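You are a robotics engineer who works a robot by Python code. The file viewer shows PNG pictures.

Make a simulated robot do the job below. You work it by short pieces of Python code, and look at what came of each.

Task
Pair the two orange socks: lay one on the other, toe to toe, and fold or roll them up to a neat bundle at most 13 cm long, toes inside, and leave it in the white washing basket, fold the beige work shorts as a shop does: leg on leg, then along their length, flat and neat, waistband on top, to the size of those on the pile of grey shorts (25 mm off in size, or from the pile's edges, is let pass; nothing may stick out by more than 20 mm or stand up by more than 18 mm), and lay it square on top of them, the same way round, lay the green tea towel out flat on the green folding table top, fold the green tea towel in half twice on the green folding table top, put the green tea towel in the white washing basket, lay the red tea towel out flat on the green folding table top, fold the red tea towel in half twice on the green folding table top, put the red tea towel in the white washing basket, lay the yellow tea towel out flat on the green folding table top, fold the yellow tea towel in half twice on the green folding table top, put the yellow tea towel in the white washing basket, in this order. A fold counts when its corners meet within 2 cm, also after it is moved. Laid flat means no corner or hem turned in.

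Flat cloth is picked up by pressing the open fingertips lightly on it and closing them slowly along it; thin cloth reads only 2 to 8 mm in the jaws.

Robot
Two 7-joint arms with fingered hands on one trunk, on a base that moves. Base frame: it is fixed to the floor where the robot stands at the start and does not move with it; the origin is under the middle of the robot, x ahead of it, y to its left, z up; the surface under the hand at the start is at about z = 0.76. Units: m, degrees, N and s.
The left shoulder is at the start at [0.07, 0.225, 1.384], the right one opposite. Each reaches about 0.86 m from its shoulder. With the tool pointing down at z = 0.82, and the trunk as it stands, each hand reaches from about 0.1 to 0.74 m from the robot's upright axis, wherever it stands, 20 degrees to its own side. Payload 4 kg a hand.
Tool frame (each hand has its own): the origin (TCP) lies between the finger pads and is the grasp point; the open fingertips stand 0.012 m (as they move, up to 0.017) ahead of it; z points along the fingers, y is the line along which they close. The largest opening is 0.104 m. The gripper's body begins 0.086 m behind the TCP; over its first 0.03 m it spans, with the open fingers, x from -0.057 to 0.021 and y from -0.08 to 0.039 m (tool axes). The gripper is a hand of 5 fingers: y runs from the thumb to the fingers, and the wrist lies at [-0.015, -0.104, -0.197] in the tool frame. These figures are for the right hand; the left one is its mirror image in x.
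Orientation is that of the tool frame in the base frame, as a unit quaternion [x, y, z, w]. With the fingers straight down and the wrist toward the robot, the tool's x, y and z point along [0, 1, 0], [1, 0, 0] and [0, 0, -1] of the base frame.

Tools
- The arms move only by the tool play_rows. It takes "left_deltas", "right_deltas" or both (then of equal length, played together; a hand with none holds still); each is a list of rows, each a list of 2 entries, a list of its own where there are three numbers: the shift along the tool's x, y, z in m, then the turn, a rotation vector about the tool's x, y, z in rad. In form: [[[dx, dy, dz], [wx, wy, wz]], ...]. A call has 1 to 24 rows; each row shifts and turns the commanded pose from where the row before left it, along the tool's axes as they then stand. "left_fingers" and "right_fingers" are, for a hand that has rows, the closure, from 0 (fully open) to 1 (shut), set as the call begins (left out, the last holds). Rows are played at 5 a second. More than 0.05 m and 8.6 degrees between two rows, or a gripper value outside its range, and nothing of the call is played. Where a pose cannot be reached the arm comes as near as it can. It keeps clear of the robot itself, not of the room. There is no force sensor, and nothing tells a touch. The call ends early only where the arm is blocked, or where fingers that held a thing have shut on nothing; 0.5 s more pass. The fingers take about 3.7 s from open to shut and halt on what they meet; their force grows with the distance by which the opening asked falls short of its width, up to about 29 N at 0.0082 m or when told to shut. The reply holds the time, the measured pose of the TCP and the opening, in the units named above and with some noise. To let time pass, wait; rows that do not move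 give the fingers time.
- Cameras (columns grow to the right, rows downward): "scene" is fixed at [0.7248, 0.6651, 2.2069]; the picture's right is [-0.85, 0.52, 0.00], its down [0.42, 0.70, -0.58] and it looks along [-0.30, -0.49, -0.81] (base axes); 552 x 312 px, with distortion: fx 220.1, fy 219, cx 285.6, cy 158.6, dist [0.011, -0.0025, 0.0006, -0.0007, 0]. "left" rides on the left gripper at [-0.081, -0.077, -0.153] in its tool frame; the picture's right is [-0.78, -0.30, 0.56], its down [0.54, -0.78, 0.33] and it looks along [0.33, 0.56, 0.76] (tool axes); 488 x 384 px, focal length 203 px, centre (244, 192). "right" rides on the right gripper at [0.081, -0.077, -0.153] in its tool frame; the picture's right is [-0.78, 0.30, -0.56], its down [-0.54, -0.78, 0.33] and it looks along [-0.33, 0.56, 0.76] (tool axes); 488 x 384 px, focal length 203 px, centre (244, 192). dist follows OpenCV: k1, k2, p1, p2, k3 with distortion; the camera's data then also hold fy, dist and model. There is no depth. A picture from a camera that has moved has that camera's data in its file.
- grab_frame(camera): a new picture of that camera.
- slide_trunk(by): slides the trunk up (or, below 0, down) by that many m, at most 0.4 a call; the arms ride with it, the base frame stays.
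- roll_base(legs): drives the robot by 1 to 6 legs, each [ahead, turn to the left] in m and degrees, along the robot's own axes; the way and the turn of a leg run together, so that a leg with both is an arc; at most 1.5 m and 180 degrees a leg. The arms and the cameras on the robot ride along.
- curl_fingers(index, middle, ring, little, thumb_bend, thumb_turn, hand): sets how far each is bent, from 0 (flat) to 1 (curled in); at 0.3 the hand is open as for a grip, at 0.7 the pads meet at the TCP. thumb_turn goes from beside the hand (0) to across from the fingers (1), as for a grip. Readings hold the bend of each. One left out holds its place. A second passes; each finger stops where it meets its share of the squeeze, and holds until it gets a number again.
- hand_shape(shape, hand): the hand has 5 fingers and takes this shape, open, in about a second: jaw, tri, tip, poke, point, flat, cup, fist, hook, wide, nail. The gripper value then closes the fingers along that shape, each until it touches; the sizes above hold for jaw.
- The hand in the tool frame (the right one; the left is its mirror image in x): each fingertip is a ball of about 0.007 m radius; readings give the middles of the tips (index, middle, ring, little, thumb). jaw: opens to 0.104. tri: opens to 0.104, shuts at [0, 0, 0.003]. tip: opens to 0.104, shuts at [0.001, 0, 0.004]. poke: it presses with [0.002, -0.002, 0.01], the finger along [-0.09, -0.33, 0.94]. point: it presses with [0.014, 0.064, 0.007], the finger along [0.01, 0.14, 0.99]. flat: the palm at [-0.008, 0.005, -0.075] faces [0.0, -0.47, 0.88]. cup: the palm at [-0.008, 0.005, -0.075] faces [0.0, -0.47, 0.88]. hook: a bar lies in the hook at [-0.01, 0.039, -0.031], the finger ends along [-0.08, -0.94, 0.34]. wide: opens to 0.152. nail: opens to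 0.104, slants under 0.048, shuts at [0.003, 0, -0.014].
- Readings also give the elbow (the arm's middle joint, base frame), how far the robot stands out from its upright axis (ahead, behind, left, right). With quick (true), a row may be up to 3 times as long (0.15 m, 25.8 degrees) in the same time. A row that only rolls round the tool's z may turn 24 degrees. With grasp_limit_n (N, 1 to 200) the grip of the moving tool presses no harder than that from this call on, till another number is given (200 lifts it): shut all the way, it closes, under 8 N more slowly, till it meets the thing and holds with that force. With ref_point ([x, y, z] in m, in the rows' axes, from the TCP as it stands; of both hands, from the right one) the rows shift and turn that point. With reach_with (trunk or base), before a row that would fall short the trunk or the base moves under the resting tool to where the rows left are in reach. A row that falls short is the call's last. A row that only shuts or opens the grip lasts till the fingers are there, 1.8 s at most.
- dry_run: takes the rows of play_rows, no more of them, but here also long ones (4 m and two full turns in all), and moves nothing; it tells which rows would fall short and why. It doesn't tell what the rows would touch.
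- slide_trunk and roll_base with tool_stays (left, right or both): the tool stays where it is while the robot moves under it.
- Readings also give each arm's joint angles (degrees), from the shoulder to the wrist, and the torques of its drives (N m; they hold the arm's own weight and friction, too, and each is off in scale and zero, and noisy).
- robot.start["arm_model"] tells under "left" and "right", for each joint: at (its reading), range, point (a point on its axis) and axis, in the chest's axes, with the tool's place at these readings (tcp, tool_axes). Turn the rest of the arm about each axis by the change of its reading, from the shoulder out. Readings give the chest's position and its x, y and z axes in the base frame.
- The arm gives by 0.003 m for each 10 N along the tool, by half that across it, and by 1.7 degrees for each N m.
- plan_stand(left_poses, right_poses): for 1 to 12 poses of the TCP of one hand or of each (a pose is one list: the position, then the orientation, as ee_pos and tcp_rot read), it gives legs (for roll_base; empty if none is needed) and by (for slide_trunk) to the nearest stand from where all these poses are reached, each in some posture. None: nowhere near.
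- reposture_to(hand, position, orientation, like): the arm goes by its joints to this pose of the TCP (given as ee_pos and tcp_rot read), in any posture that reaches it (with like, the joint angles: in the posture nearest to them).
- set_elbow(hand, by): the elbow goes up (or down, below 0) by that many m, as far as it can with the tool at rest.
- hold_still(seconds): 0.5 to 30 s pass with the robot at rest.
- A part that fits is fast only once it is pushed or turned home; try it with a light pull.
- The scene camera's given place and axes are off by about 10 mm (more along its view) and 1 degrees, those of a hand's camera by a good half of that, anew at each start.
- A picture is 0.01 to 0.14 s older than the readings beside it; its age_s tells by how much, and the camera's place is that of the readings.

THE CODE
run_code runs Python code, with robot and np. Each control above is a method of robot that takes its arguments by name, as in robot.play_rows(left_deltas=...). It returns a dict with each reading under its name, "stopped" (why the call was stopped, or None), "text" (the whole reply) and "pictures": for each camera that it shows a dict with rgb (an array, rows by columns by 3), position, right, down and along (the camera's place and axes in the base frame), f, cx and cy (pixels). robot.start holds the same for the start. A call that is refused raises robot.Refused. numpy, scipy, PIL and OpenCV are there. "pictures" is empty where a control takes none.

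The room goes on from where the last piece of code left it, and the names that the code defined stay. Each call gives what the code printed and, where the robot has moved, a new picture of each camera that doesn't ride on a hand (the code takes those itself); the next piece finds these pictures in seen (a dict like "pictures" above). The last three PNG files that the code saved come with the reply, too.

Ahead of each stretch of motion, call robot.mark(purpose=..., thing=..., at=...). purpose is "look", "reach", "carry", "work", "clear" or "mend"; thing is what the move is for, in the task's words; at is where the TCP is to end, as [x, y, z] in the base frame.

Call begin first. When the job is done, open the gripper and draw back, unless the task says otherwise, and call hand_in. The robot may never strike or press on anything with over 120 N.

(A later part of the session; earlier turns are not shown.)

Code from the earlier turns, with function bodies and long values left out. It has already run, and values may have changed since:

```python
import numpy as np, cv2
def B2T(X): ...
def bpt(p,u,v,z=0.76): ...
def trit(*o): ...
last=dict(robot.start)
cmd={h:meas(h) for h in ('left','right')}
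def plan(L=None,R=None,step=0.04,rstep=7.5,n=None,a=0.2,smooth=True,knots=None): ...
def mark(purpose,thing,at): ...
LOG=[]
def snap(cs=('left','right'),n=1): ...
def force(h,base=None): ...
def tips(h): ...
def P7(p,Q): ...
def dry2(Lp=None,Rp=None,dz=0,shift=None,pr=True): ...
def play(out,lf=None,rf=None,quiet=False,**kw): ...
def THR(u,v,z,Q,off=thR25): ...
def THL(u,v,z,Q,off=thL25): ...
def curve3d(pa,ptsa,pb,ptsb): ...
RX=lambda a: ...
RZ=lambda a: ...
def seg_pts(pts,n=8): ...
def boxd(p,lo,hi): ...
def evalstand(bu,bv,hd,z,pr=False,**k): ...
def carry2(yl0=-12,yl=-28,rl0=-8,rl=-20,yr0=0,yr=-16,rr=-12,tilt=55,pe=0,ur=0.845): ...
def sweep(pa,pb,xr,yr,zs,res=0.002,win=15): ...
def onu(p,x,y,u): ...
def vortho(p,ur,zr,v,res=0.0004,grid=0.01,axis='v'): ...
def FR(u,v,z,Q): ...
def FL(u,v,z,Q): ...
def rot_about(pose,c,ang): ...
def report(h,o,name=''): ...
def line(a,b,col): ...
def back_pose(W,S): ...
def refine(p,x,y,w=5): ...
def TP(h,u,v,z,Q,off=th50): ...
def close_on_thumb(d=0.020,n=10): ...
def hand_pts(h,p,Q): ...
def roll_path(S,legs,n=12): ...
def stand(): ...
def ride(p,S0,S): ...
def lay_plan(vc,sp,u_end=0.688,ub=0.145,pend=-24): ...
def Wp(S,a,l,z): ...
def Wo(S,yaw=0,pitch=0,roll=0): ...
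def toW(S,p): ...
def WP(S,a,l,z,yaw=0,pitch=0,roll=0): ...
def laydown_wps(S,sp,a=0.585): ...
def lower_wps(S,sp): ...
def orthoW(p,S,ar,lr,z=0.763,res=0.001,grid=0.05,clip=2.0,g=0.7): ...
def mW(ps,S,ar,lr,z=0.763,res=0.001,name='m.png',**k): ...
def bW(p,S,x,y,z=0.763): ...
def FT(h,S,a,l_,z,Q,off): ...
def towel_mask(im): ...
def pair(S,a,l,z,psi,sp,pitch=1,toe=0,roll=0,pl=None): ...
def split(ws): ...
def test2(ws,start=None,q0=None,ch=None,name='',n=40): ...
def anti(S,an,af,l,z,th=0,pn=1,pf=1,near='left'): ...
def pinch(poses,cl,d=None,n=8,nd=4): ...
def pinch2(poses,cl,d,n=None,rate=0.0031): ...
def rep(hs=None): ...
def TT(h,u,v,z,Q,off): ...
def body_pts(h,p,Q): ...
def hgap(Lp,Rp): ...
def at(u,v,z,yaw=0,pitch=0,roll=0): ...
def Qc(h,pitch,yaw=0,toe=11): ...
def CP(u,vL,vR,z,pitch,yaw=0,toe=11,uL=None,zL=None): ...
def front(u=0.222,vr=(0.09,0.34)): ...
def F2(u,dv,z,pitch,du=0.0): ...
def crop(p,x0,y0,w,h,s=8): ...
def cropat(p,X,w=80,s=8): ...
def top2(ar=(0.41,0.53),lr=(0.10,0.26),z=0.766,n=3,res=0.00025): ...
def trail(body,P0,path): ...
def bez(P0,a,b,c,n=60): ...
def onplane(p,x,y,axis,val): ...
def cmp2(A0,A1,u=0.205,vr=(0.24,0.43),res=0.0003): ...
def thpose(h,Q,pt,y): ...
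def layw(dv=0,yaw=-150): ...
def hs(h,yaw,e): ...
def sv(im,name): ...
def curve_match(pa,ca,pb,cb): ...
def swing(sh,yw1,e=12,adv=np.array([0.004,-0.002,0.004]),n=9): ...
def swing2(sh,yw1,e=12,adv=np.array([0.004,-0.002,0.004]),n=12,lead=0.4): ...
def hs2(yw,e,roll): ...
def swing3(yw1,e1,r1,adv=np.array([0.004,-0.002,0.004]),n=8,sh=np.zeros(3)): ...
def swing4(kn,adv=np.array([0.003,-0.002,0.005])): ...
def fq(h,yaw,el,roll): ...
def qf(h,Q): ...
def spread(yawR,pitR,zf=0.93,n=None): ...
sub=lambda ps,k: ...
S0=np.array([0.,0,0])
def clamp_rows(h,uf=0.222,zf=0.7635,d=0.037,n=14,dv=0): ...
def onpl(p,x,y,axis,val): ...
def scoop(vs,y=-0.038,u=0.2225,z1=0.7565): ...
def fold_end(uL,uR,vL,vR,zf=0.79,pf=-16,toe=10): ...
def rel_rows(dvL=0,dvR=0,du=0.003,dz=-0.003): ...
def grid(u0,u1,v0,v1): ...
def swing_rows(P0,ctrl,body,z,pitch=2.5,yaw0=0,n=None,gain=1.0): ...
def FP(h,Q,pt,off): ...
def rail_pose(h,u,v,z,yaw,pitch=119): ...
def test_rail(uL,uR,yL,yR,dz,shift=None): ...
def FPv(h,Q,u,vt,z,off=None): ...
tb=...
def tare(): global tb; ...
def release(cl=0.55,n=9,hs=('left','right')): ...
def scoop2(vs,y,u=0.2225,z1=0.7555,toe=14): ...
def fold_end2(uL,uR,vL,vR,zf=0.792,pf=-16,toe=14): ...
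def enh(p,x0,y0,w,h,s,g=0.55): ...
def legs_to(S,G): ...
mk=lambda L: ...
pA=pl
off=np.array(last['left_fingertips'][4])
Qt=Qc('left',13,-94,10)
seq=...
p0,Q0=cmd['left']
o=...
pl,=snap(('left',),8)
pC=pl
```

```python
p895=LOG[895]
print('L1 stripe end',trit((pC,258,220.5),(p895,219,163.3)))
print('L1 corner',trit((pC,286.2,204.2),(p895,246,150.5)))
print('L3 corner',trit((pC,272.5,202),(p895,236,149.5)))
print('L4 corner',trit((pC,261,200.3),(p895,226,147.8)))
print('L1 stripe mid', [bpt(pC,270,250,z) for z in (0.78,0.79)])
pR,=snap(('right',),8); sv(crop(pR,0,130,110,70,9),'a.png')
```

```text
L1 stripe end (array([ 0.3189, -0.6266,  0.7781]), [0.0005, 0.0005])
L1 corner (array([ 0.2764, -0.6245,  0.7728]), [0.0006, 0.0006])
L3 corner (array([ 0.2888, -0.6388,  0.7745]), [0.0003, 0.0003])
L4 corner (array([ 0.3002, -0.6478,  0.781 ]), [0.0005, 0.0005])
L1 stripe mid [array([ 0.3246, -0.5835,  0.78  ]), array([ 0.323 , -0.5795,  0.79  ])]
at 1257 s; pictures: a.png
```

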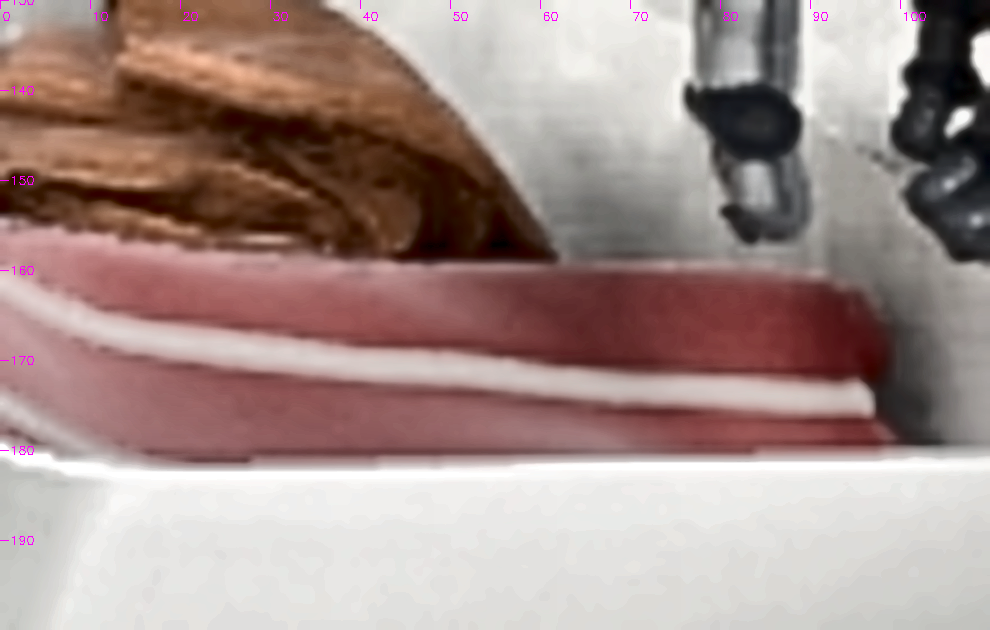

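```python
Qd=Qc('left',7,-97,12)
TS=np.array([[-0.006,0.007,0.004],[0.011,0.007,0.004],[0.027,0.008,0],[0.042,0.01,-0.012],[0,-0.008,0.003]])
dz=(TS@Qd.T); print(dz.round(4))
def DP(u,v,zc): return (np.array([u,v,zc-dz[:,2].min()]),Qd)
mark('mend','red tea towel',DP(0.321,-0.612,0.785)[0])
o=plan([DP(0.308,-0.590,0.815),DP(0.303,-0.596,0.795)],None,n=8)
if dry2(o['left']+[DP(0.303,-0.596,0.785),DP(0.321,-0.612,0.785)]):
    play(o,lf=0.97,quiet=True); tare()
    print(last['left_fingertips'],tips('left').round(4))
    play({'left':[DP(0.303,-0.596,0.789),DP(0.303,-0.596,0.7855),DP(0.307,-0.599,0.7852),DP(0.311,-0.602,0.7852)]},quiet=True)
    print(force('left',tb['left']).round(1),tips('left').round(4))
pl,=snap(('left',),5)
sv(crop(pl,190,165,120,120,7),'a.png')
mW([pl],S0,(0.25,0.40),(-0.66,-0.53),0.777,0.0002)
```

```text
[[-0.0075 -0.0064 -0.0018]
 [ 0.0089 -0.0089 -0.0053]
 [ 0.0252 -0.0118 -0.0046]
 [ 0.0421 -0.0148  0.0042]
 [ 0.0003  0.0076 -0.0039]]
   every row is in reach
[[-0.0059, 0.0061, 0.0026], [0.0114, 0.0072, 0.003], [0.0266, 0.009, -0.0009], [0.0428, 0.0116, -0.0114], [-0.0009, -0.0059, 0.0009]] [[ 0.2946 -0.6027  0.7996]
 [ 0.3111 -0.6064  0.7957]
 [ 0.3265 -0.61    0.7965]
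 [ 0.3442 -0.6139  0.8036]
 [ 0.3013 -0.5914  0.7987]]
[-0.5 -1.7  0.1] [[ 0.3015 -0.6102  0.7871]
 [ 0.3188 -0.6133  0.7846]
 [ 0.3346 -0.6157  0.7855]
 [ 0.3523 -0.6196  0.7926]
 [ 0.31   -0.5943  0.7848]]
at 1260 s; pictures: scene, a.png, m.png
```

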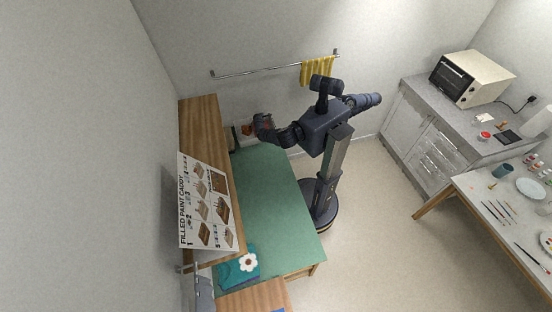

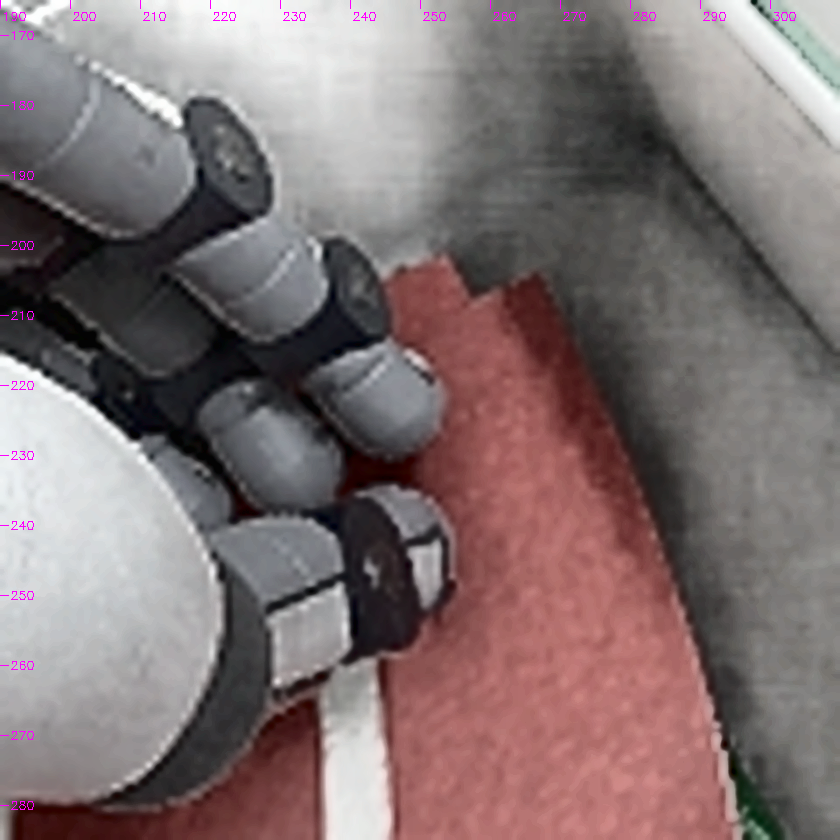

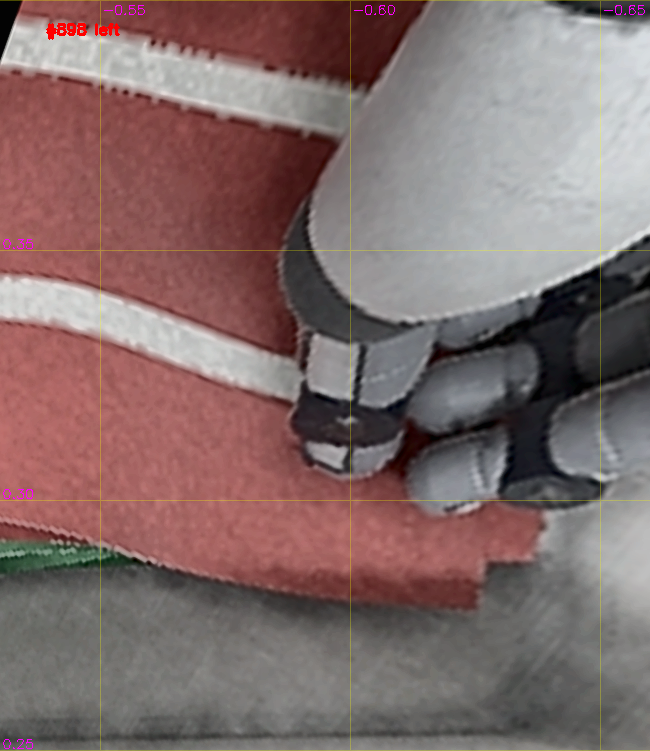

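```python
play({'left':[DP(0.311,-0.602,0.7828),DP(0.315,-0.605,0.7828),DP(0.319,-0.608,0.7828)]},quiet=True)
print(force('left',tb['left']).round(1),tips('left').round(4))
pl,=snap(('left',),5)
sv(crop(pl,190,165,120,120,7),'a.png')
mW([pl],S0,(0.25,0.40),(-0.66,-0.53),0.777,0.0002)
```

```text
[-0.6 -1.1  1. ] [[ 0.3092 -0.616   0.7853]
 [ 0.3265 -0.6191  0.7828]
 [ 0.3423 -0.6214  0.7838]
 [ 0.36   -0.6254  0.7909]
 [ 0.3177 -0.6001  0.783 ]]
at 1261 s; pictures: scene, a.png, m.png
```

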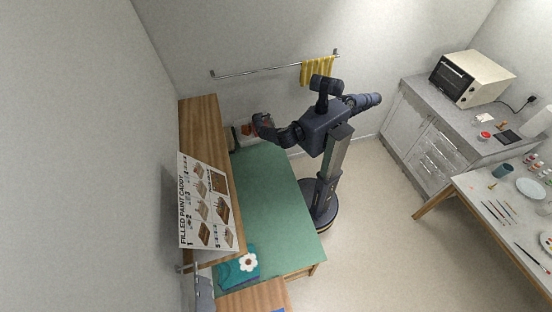

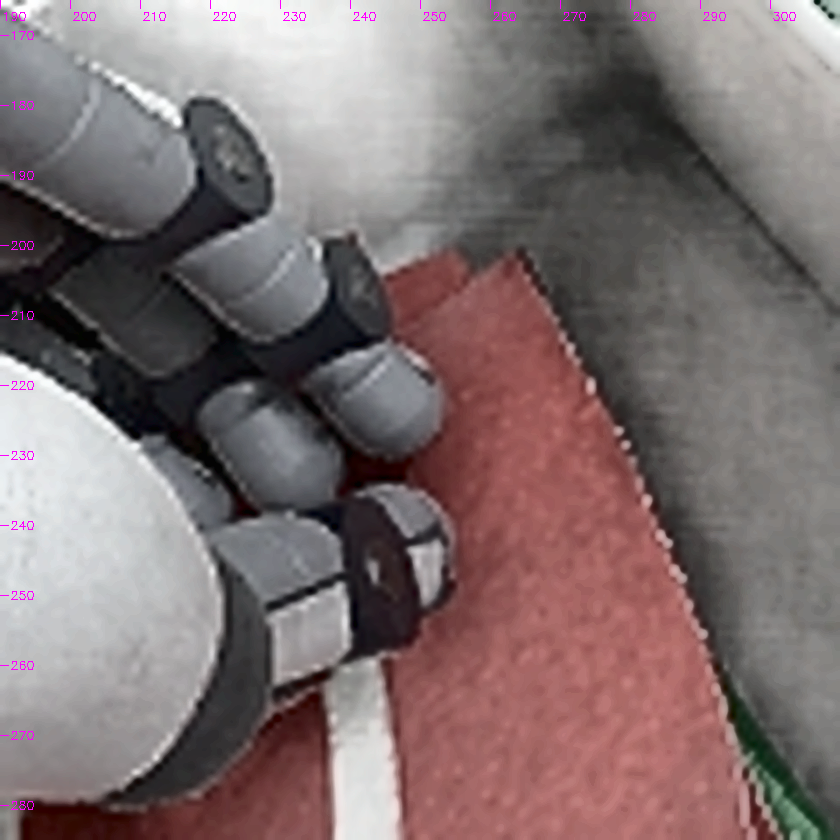

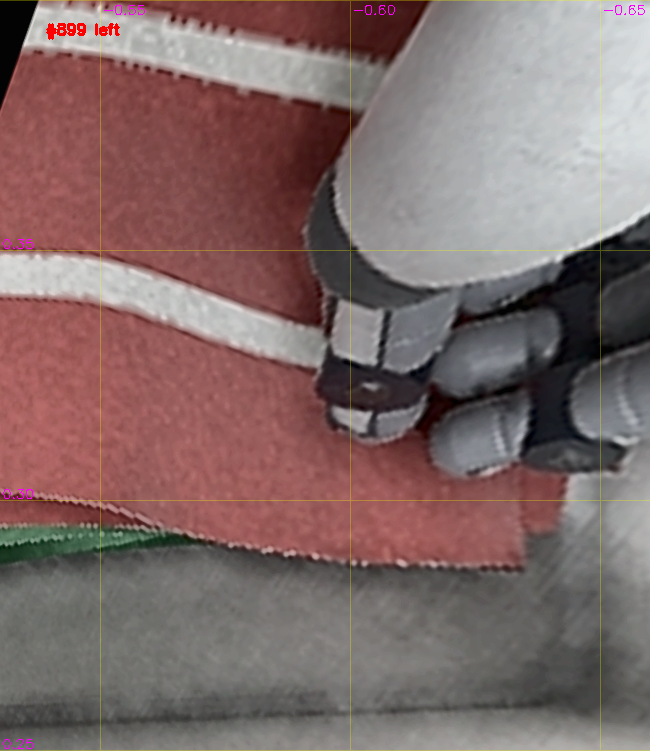

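```python
pR2,=snap(('right',),8); sv(np.vstack([crop(pR,40,125,130,75,7),crop(pR2,40,125,130,75,7)]),'a.png')
sv(enh(pl,100,100,300,284,3,0.7),'b.png')
for nm,(x,y,z) in {'L1':(263.7,200,0.778),'L3':(254.5,200,0.776),'L4':(240,198,0.781)}.items(): print(nm,bpt(pl,x,y,z))
```

```text
L1 [ 0.2863 -0.6348  0.778 ]
L3 [ 0.2941 -0.6425  0.776 ]
L4 [ 0.3055 -0.6508  0.781 ]
at 1261 s; pictures: a.png, b.png
```

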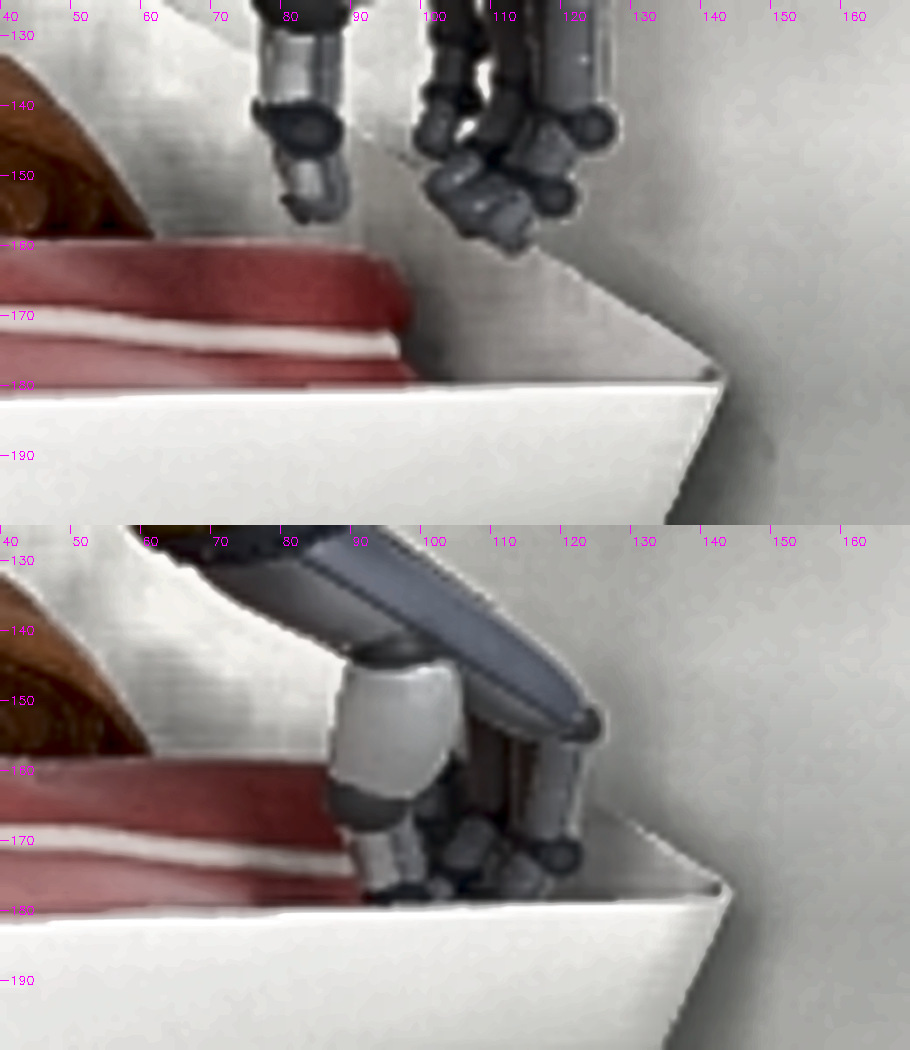

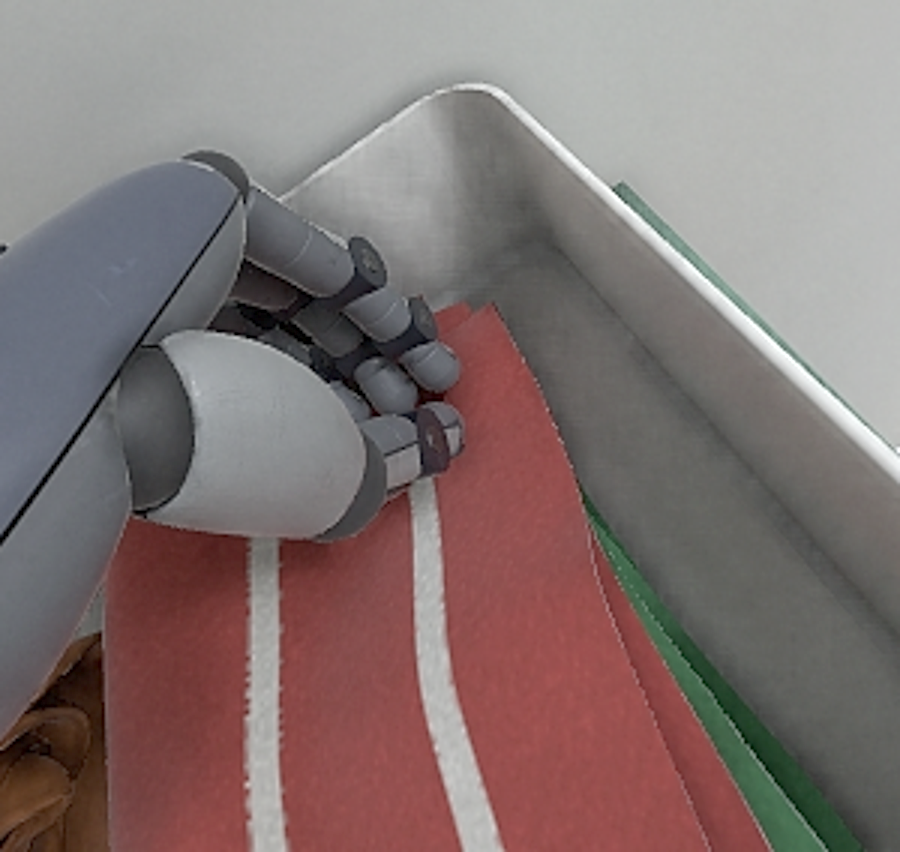

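```python
offT=np.array(last['left_fingertips'][4]); t0=cmd['left'][0]+cmd['left'][1]@offT; print(t0)
seq=[FP('left',Qc('left',13,-93,12),t0,offT),FP('left',Qc('left',19,-90,12),t0+[0.001,0,0],offT),FP('left',Qc('left',21,-90,12),t0+[0.005,-0.002,0],offT),FP('left',Qc('left',22,-90,12),t0+[0.009,-0.0045,0],offT)]
if dry2(seq): play({'left':seq},quiet=True)
print(force('left',tb['left']).round(1),tips('left').round(4))
pl,=snap(('left',),5)
sv(crop(pl,190,165,120,120,7),'a.png')
mW([pl],S0,(0.25,0.40),(-0.66,-0.53),0.777,0.0002)
```

```text
[ 0.3192 -0.5993  0.7837]
   every row is in reach
[-0.7 -0.3 -0.3] [[ 0.3211 -0.6207  0.7893]
 [ 0.338  -0.6231  0.7872]
 [ 0.3546 -0.6224  0.7883]
 [ 0.3726 -0.6223  0.7956]
 [ 0.3276 -0.604   0.7835]]
at 1263 s; pictures: scene, a.png, m.png
```

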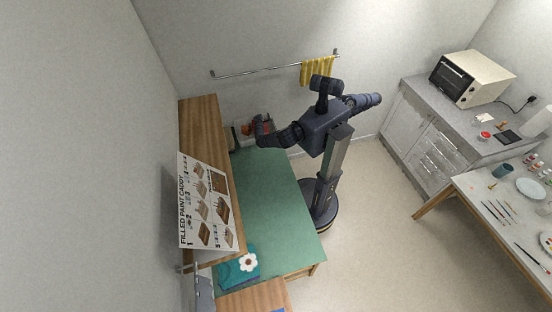

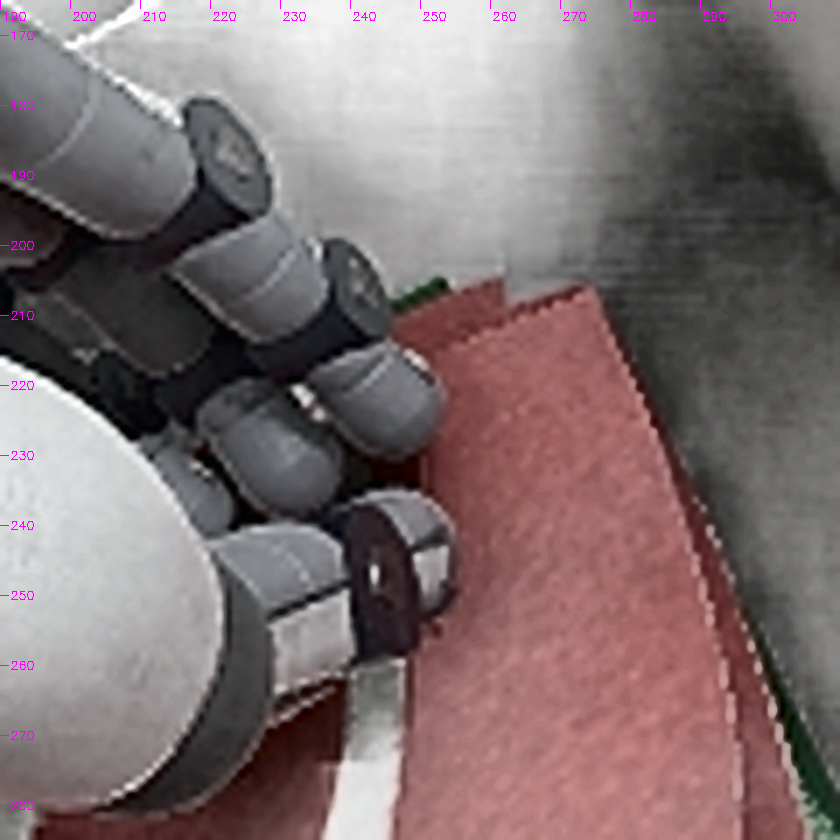

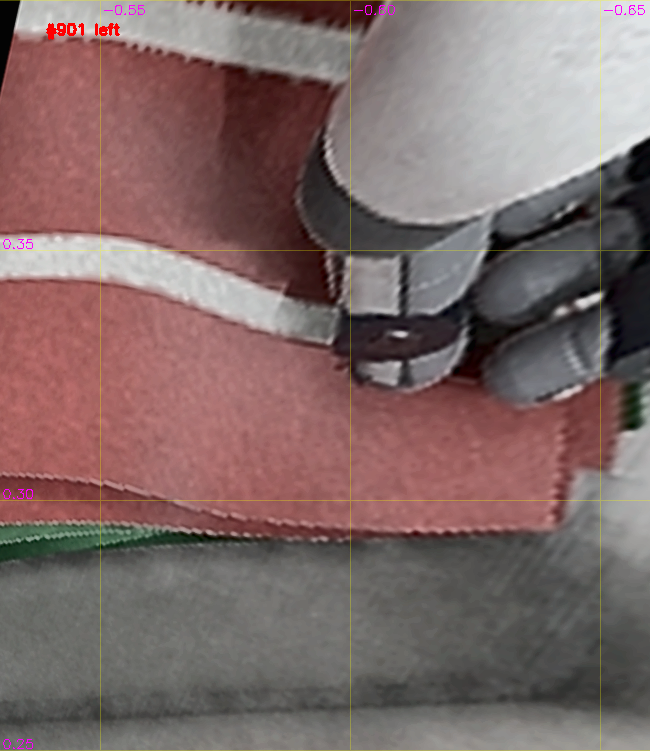

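```python
pD=pl
p881=LOG[881]; p883=LOG[883]
sv(crop(p881,210,165,60,45,15),'a.png'); sv(crop(p883,228,183,60,45,15),'b.png')
for z in (0.77,0.777,0.785): print('green now',bpt(pD,253,204.3,z),'L4',bpt(pD,261,204.2,z),'L1',bpt(pD,274,205.3,z))
print(B2T(pD['position']))
```

```text
green now [ 0.3165 -0.6676  0.77  ] L4 [ 0.3078 -0.6614  0.77  ] L1 [ 0.2952 -0.6503  0.77  ]
green now [ 0.3147 -0.6586  0.777 ] L4 [ 0.3064 -0.6527  0.777 ] L1 [ 0.2945 -0.6421  0.777 ]
green now [ 0.3126 -0.6483  0.785 ] L4 [ 0.3048 -0.6427  0.785 ] L1 [ 0.2936 -0.6328  0.785 ]
[ 0.2803 -0.4896  0.908 ]
at 1263 s; pictures: a.png, b.png
```

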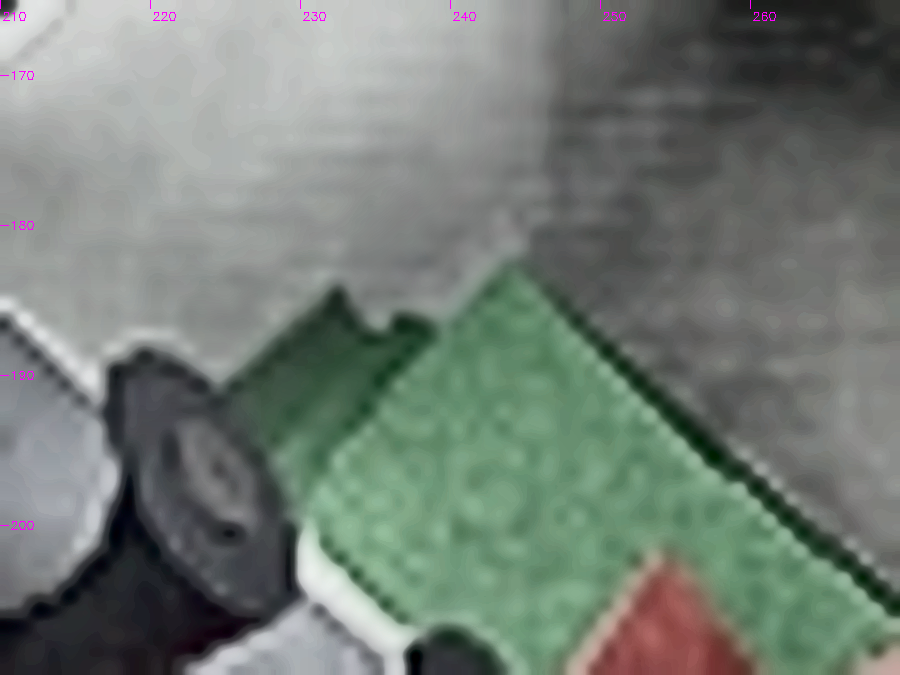

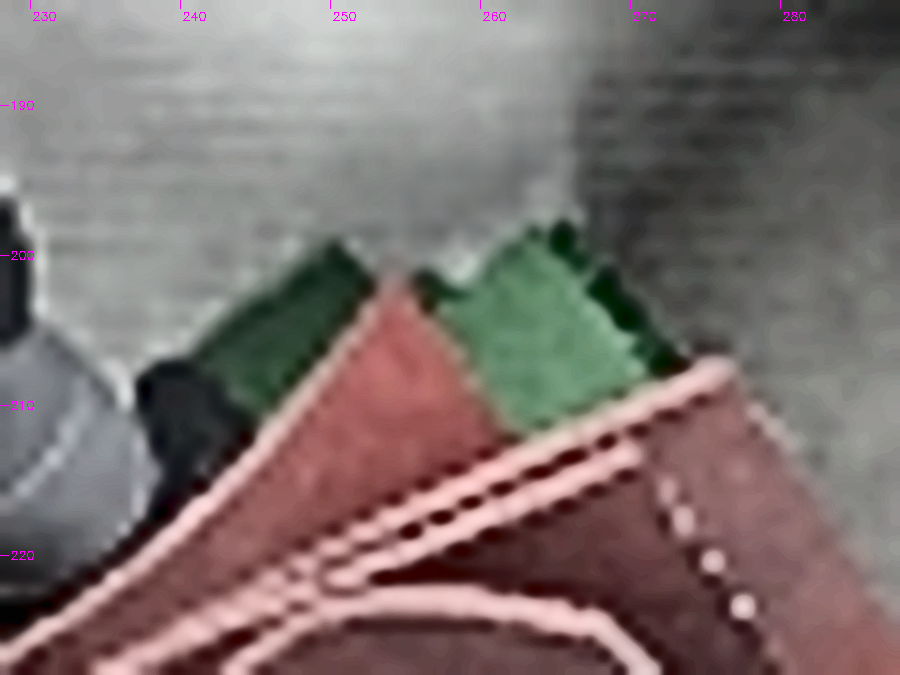

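```python
print('g4',trit((p881,232,183.5),(p883,249.7,198.3)),'g1',trit((p881,243.5,181.5),(p883,263.5,197.3)))
p0,Q0=cmd['left']
mark('clear','red tea towel',(0.31,-0.575,0.88))
o=plan([(p0+[0,0.001,0.025],Q0),(np.array([0.312,-0.585,0.87]),Qc('left',14,-92,12))],None,step=0.025,rstep=5)
if dry2(o['left']): play(o)
pl,=snap(('left',),8); pE=pl
sv(crop(pl,225,195,80,80,11),'a.png'); sv(enh(pl,100,100,300,284,3,0.7),'b.png')
mW([pl],S0,(0.24,0.48),(-0.67,-0.40),0.779,0.0003)
```

```text
g4 (array([ 0.3061, -0.6415,  0.7809]), [0.0001, 0.0001]) g1 (array([ 0.2925, -0.6336,  0.7768]), [0.0, 0.0])
   every row is in reach
left T [ 0.3122 -0.5855  0.8695] ypr [-92.   13.9 -12. ] err mm [ 0.2 -0.5 -0.5] gap 0.004 elbow [ 0.443 -0.138  1.046] q [41.4, 14.1, -48.7, 67.4, 36.5, -37.6, 16.8]
 t 1263.9 base [0.0765, 0.017, -84.6] chest [0.0694 0.0382 1.28  ] stopped None
at 1264 s; pictures: scene, a.png, b.png, m.png
```

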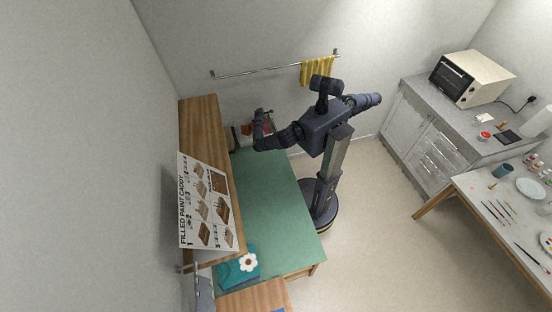

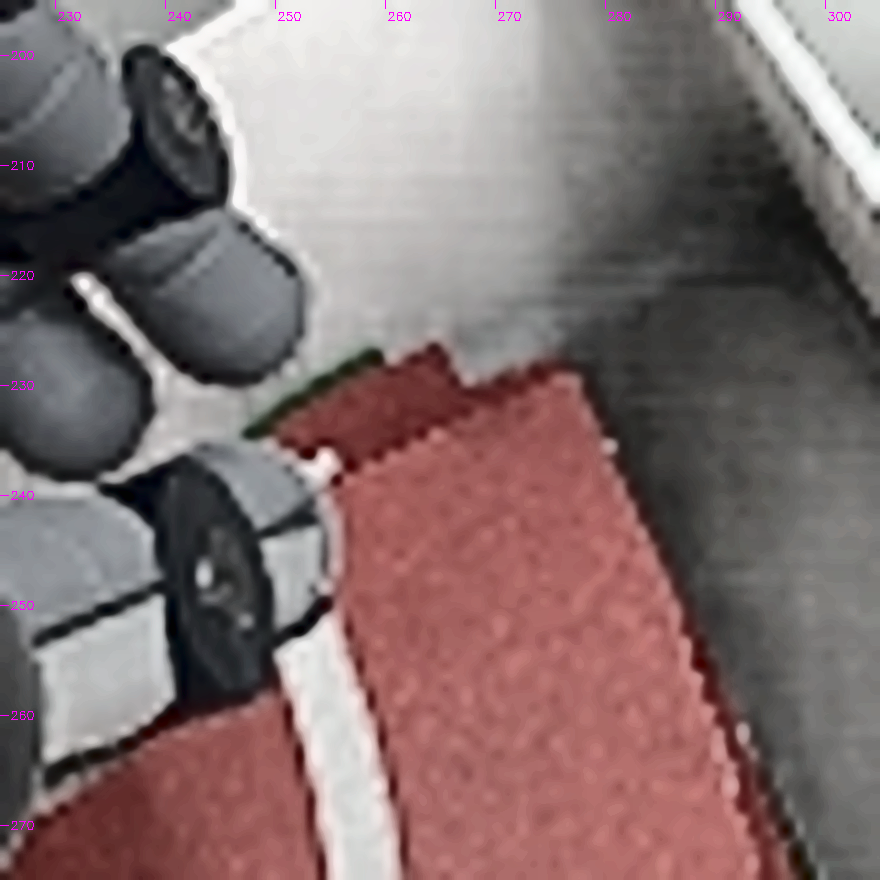

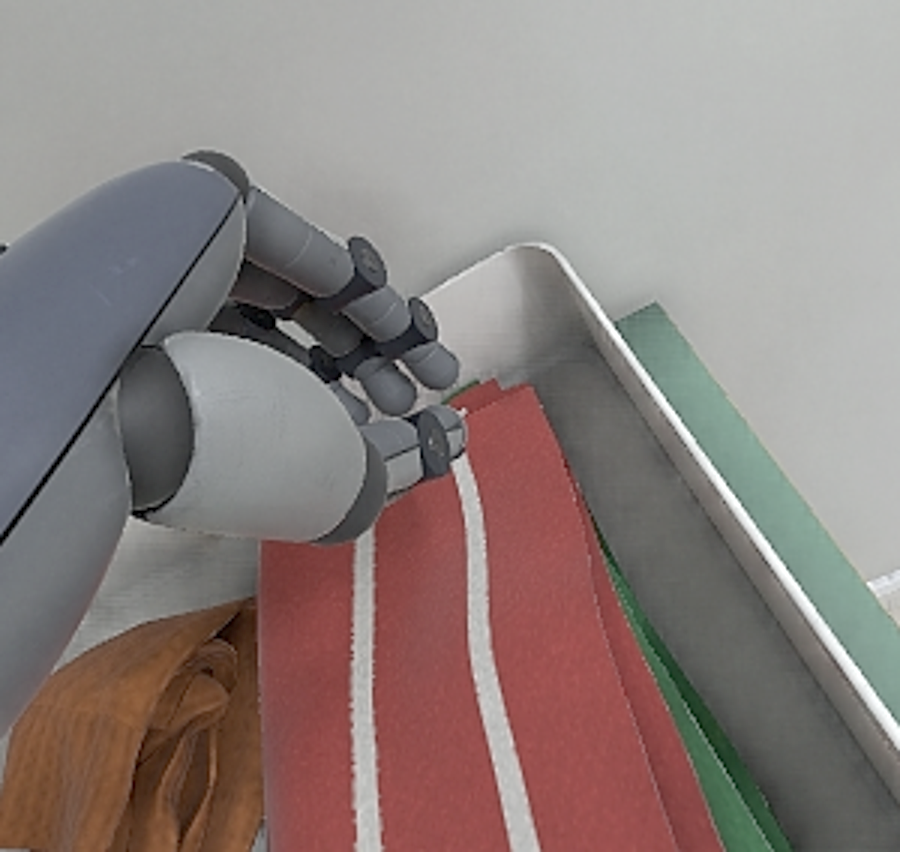

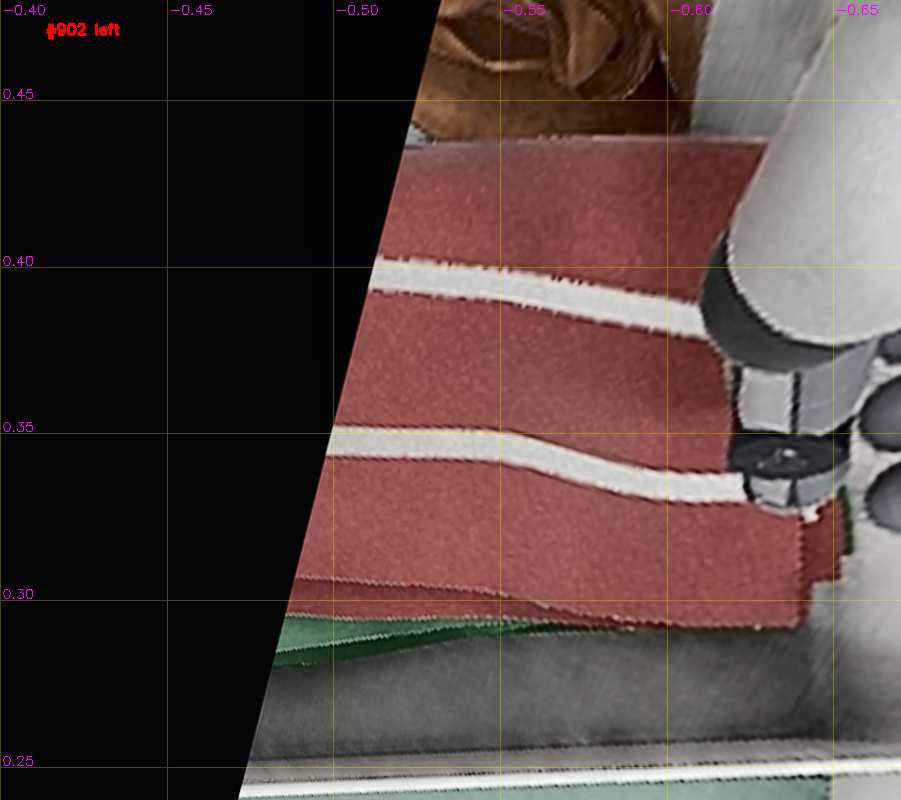

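```python
sv(crop(pD,240,195,45,30,20),'a.png'); sv(crop(pE,240,215,45,30,20),'b.png')
print('g4',trit((pD,253.0,204.0),(pE,258.8,225.9)))
print('L4',trit((pD,261.3,204.0),(pE,264.3,225.2)))
print('L1',trit((pD,274.2,205.2),(pE,277,228.2)))
```

```text
g4 (array([ 0.3144, -0.6578,  0.778 ]), [0.0001, 0.0001])
L4 (array([ 0.3075, -0.6592,  0.7719]), [0.0004, 0.0004])
L1 (array([ 0.2931, -0.6399,  0.7788]), [0.0009, 0.0009])
at 1264 s; pictures: a.png, b.png
```

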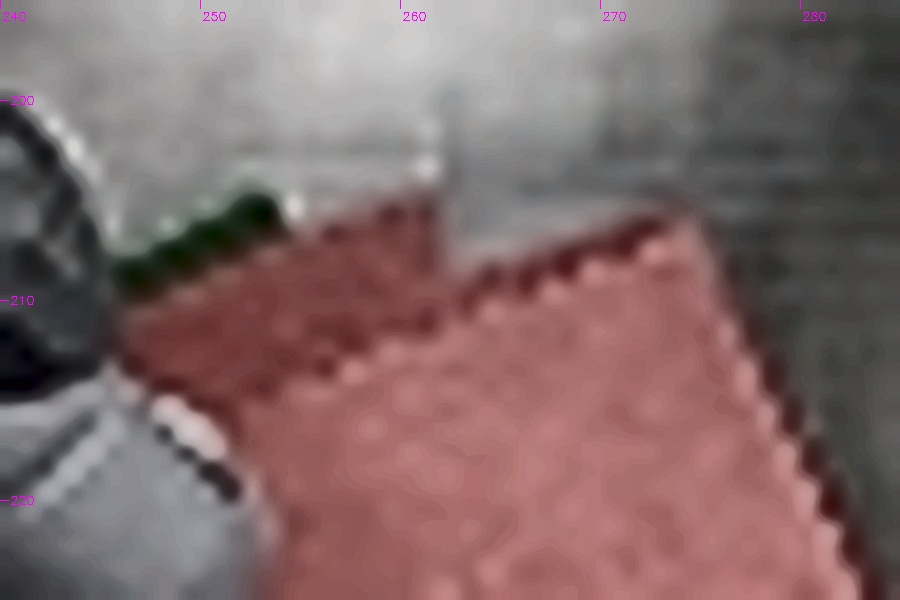

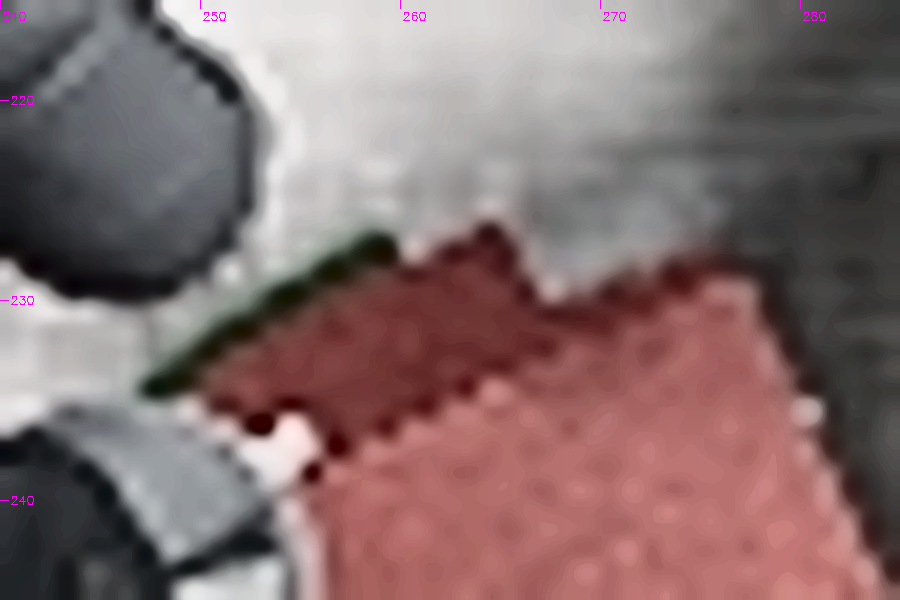

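```python
mW([p883,pC,pE],S0,(0.22,0.36),(-0.68,-0.56),0.845,0.0003,name='a.png')
mW([p883,pC,pE],S0,(0.22,0.36),(-0.68,-0.56),0.775,0.0003,name='b.png')
mW([p881,pA,pD],S0,(0.22,0.36),(-0.68,-0.56),0.775,0.0003,name='c.png')
```

```text
at 1264 s; pictures: a.png, b.png, c.png
```

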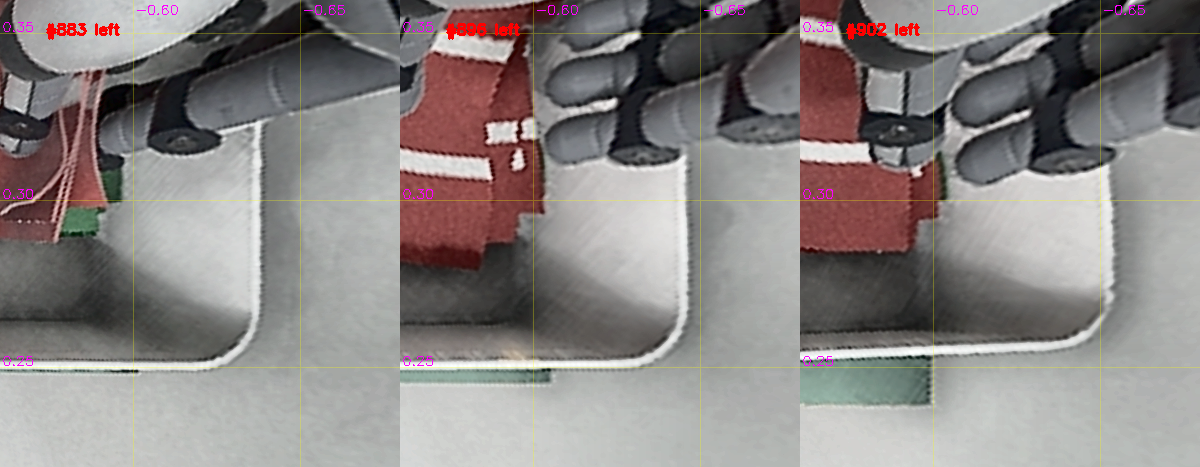

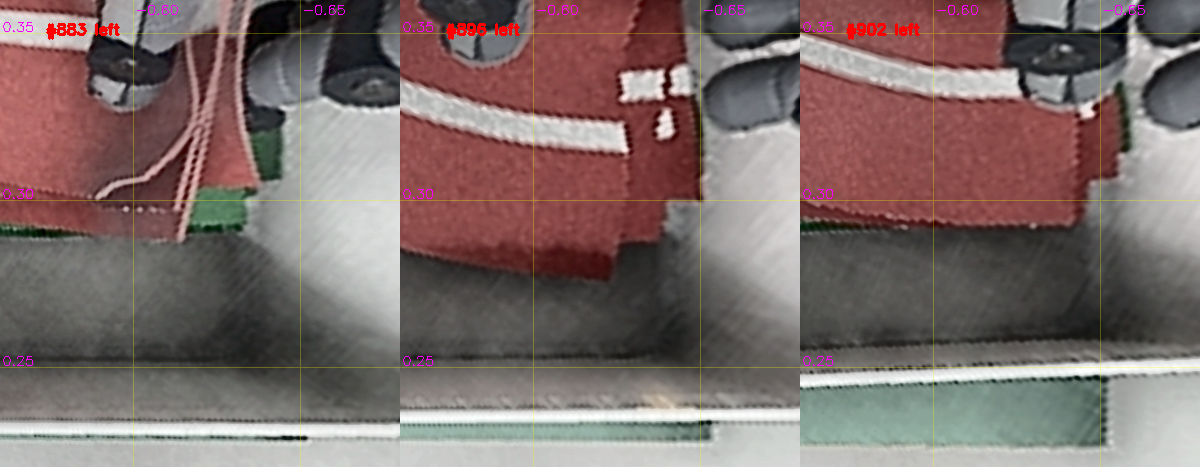

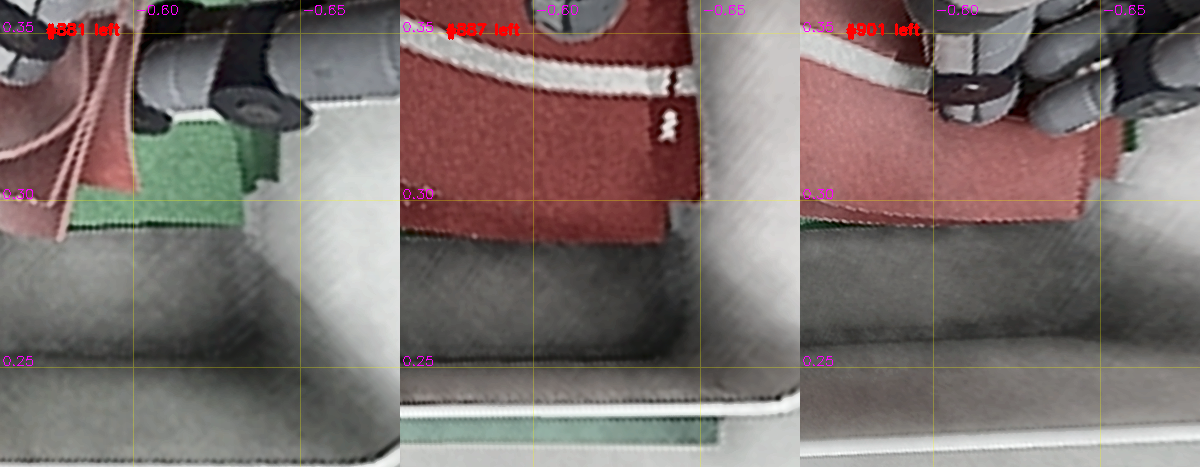

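```python
c1,c2,c3=[B2T(p['position']) for p in (p883,pC,pE)]; print(c1,c2,c3)
for z in (0.845,0.835,0.825,0.82):
    f=lambda c,v:c[1]+(v-c[1])*(c[2]-z)/(c[2]-0.845)
    print(z,f(c1,-0.6375),f(c2,-0.6460),f(c3,-0.6525))
sv(crop(pE,225,170,110,90,8),'a.png')
mW([p881,p883,pA,pC,pE],S0,(0.22,0.36),(-0.68,-0.60),0.83,0.0003,name='b.png')
```

```text
[ 0.2868 -0.5054  0.9776] [ 0.2868 -0.4902  1.0117] [ 0.2672 -0.4789  1.004 ]
0.845 -0.6375 -0.646 -0.6525
0.835 -0.6474556285523292 -0.6553480060396883 -0.6634242608207527
0.825 -0.6574112571046585 -0.6646960120793768 -0.6743485216415053
0.82 -0.6623890713808231 -0.669370015099221 -0.6798106520518816
at 1264 s; pictures: a.png, b.png
```

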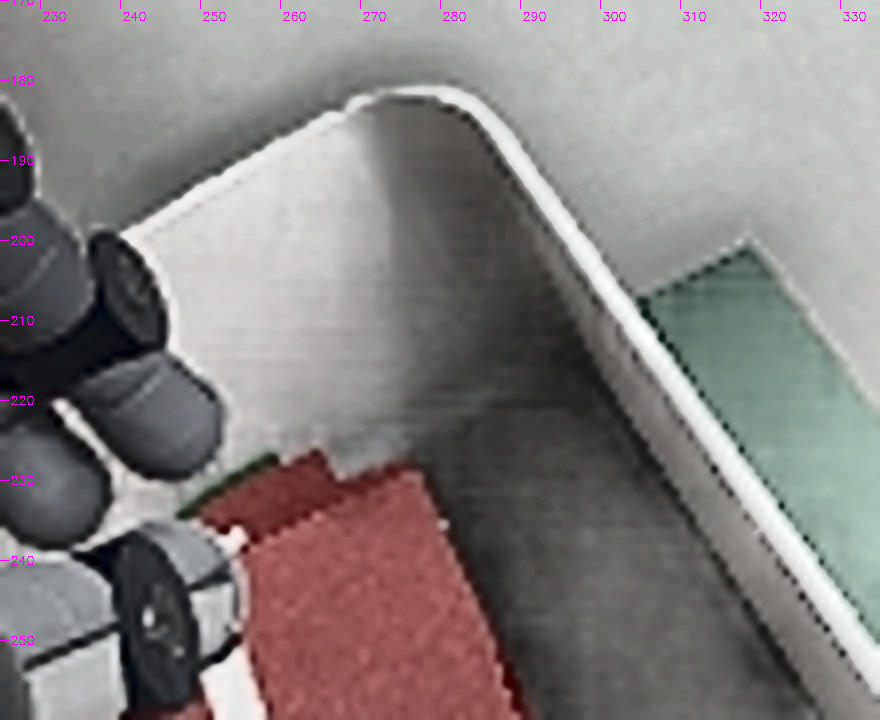

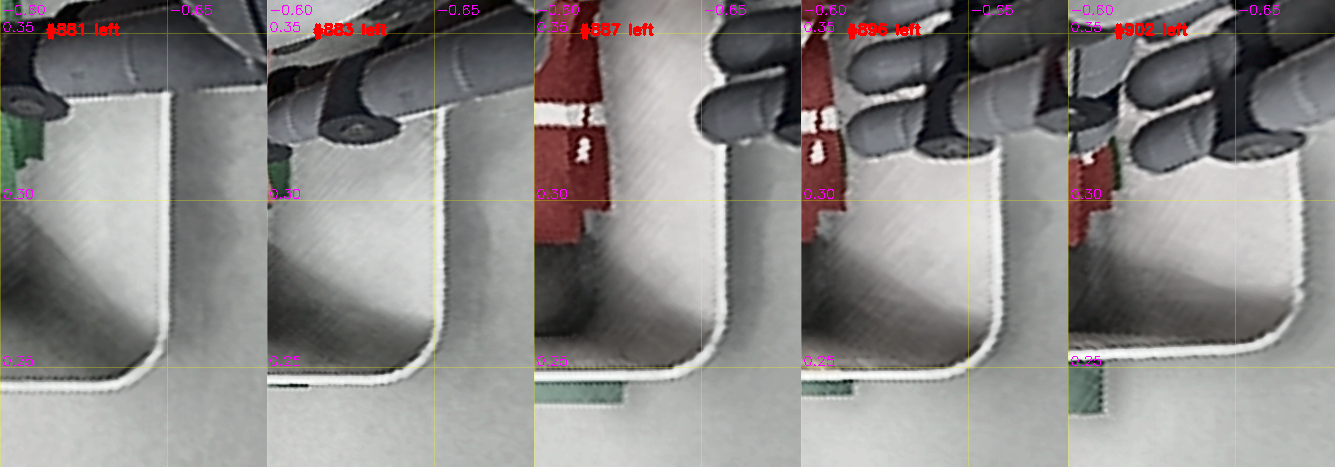

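```python
pR,=snap(('right',),6); ps,=snap(('scene',),6)
sv(crop(pR,285,95,203,120,5),'a.png'); sv(crop(ps,290,45,60,50,14),'b.png')
for nm,(x,y) in {'left':(300.5,126),'right':(455,197.5)}.items(): print(nm,[onpl(pR,x,y,1,v) for v in (-0.58,-0.588,-0.60)])
print(B2T(pR['position']))
```

```text
left [array([-0.0176, -0.58  ,  1.0975]), array([-0.0168, -0.588 ,  1.0993]), array([-0.0157, -0.6   ,  1.102 ])]
right [array([-0.2654, -0.58  ,  1.1095]), array([-0.2702, -0.588 ,  1.1116]), array([-0.2774, -0.6   ,  1.1147])]
[-0.0509 -0.2214  1.0161]
at 1264 s; pictures: a.png, b.png
```

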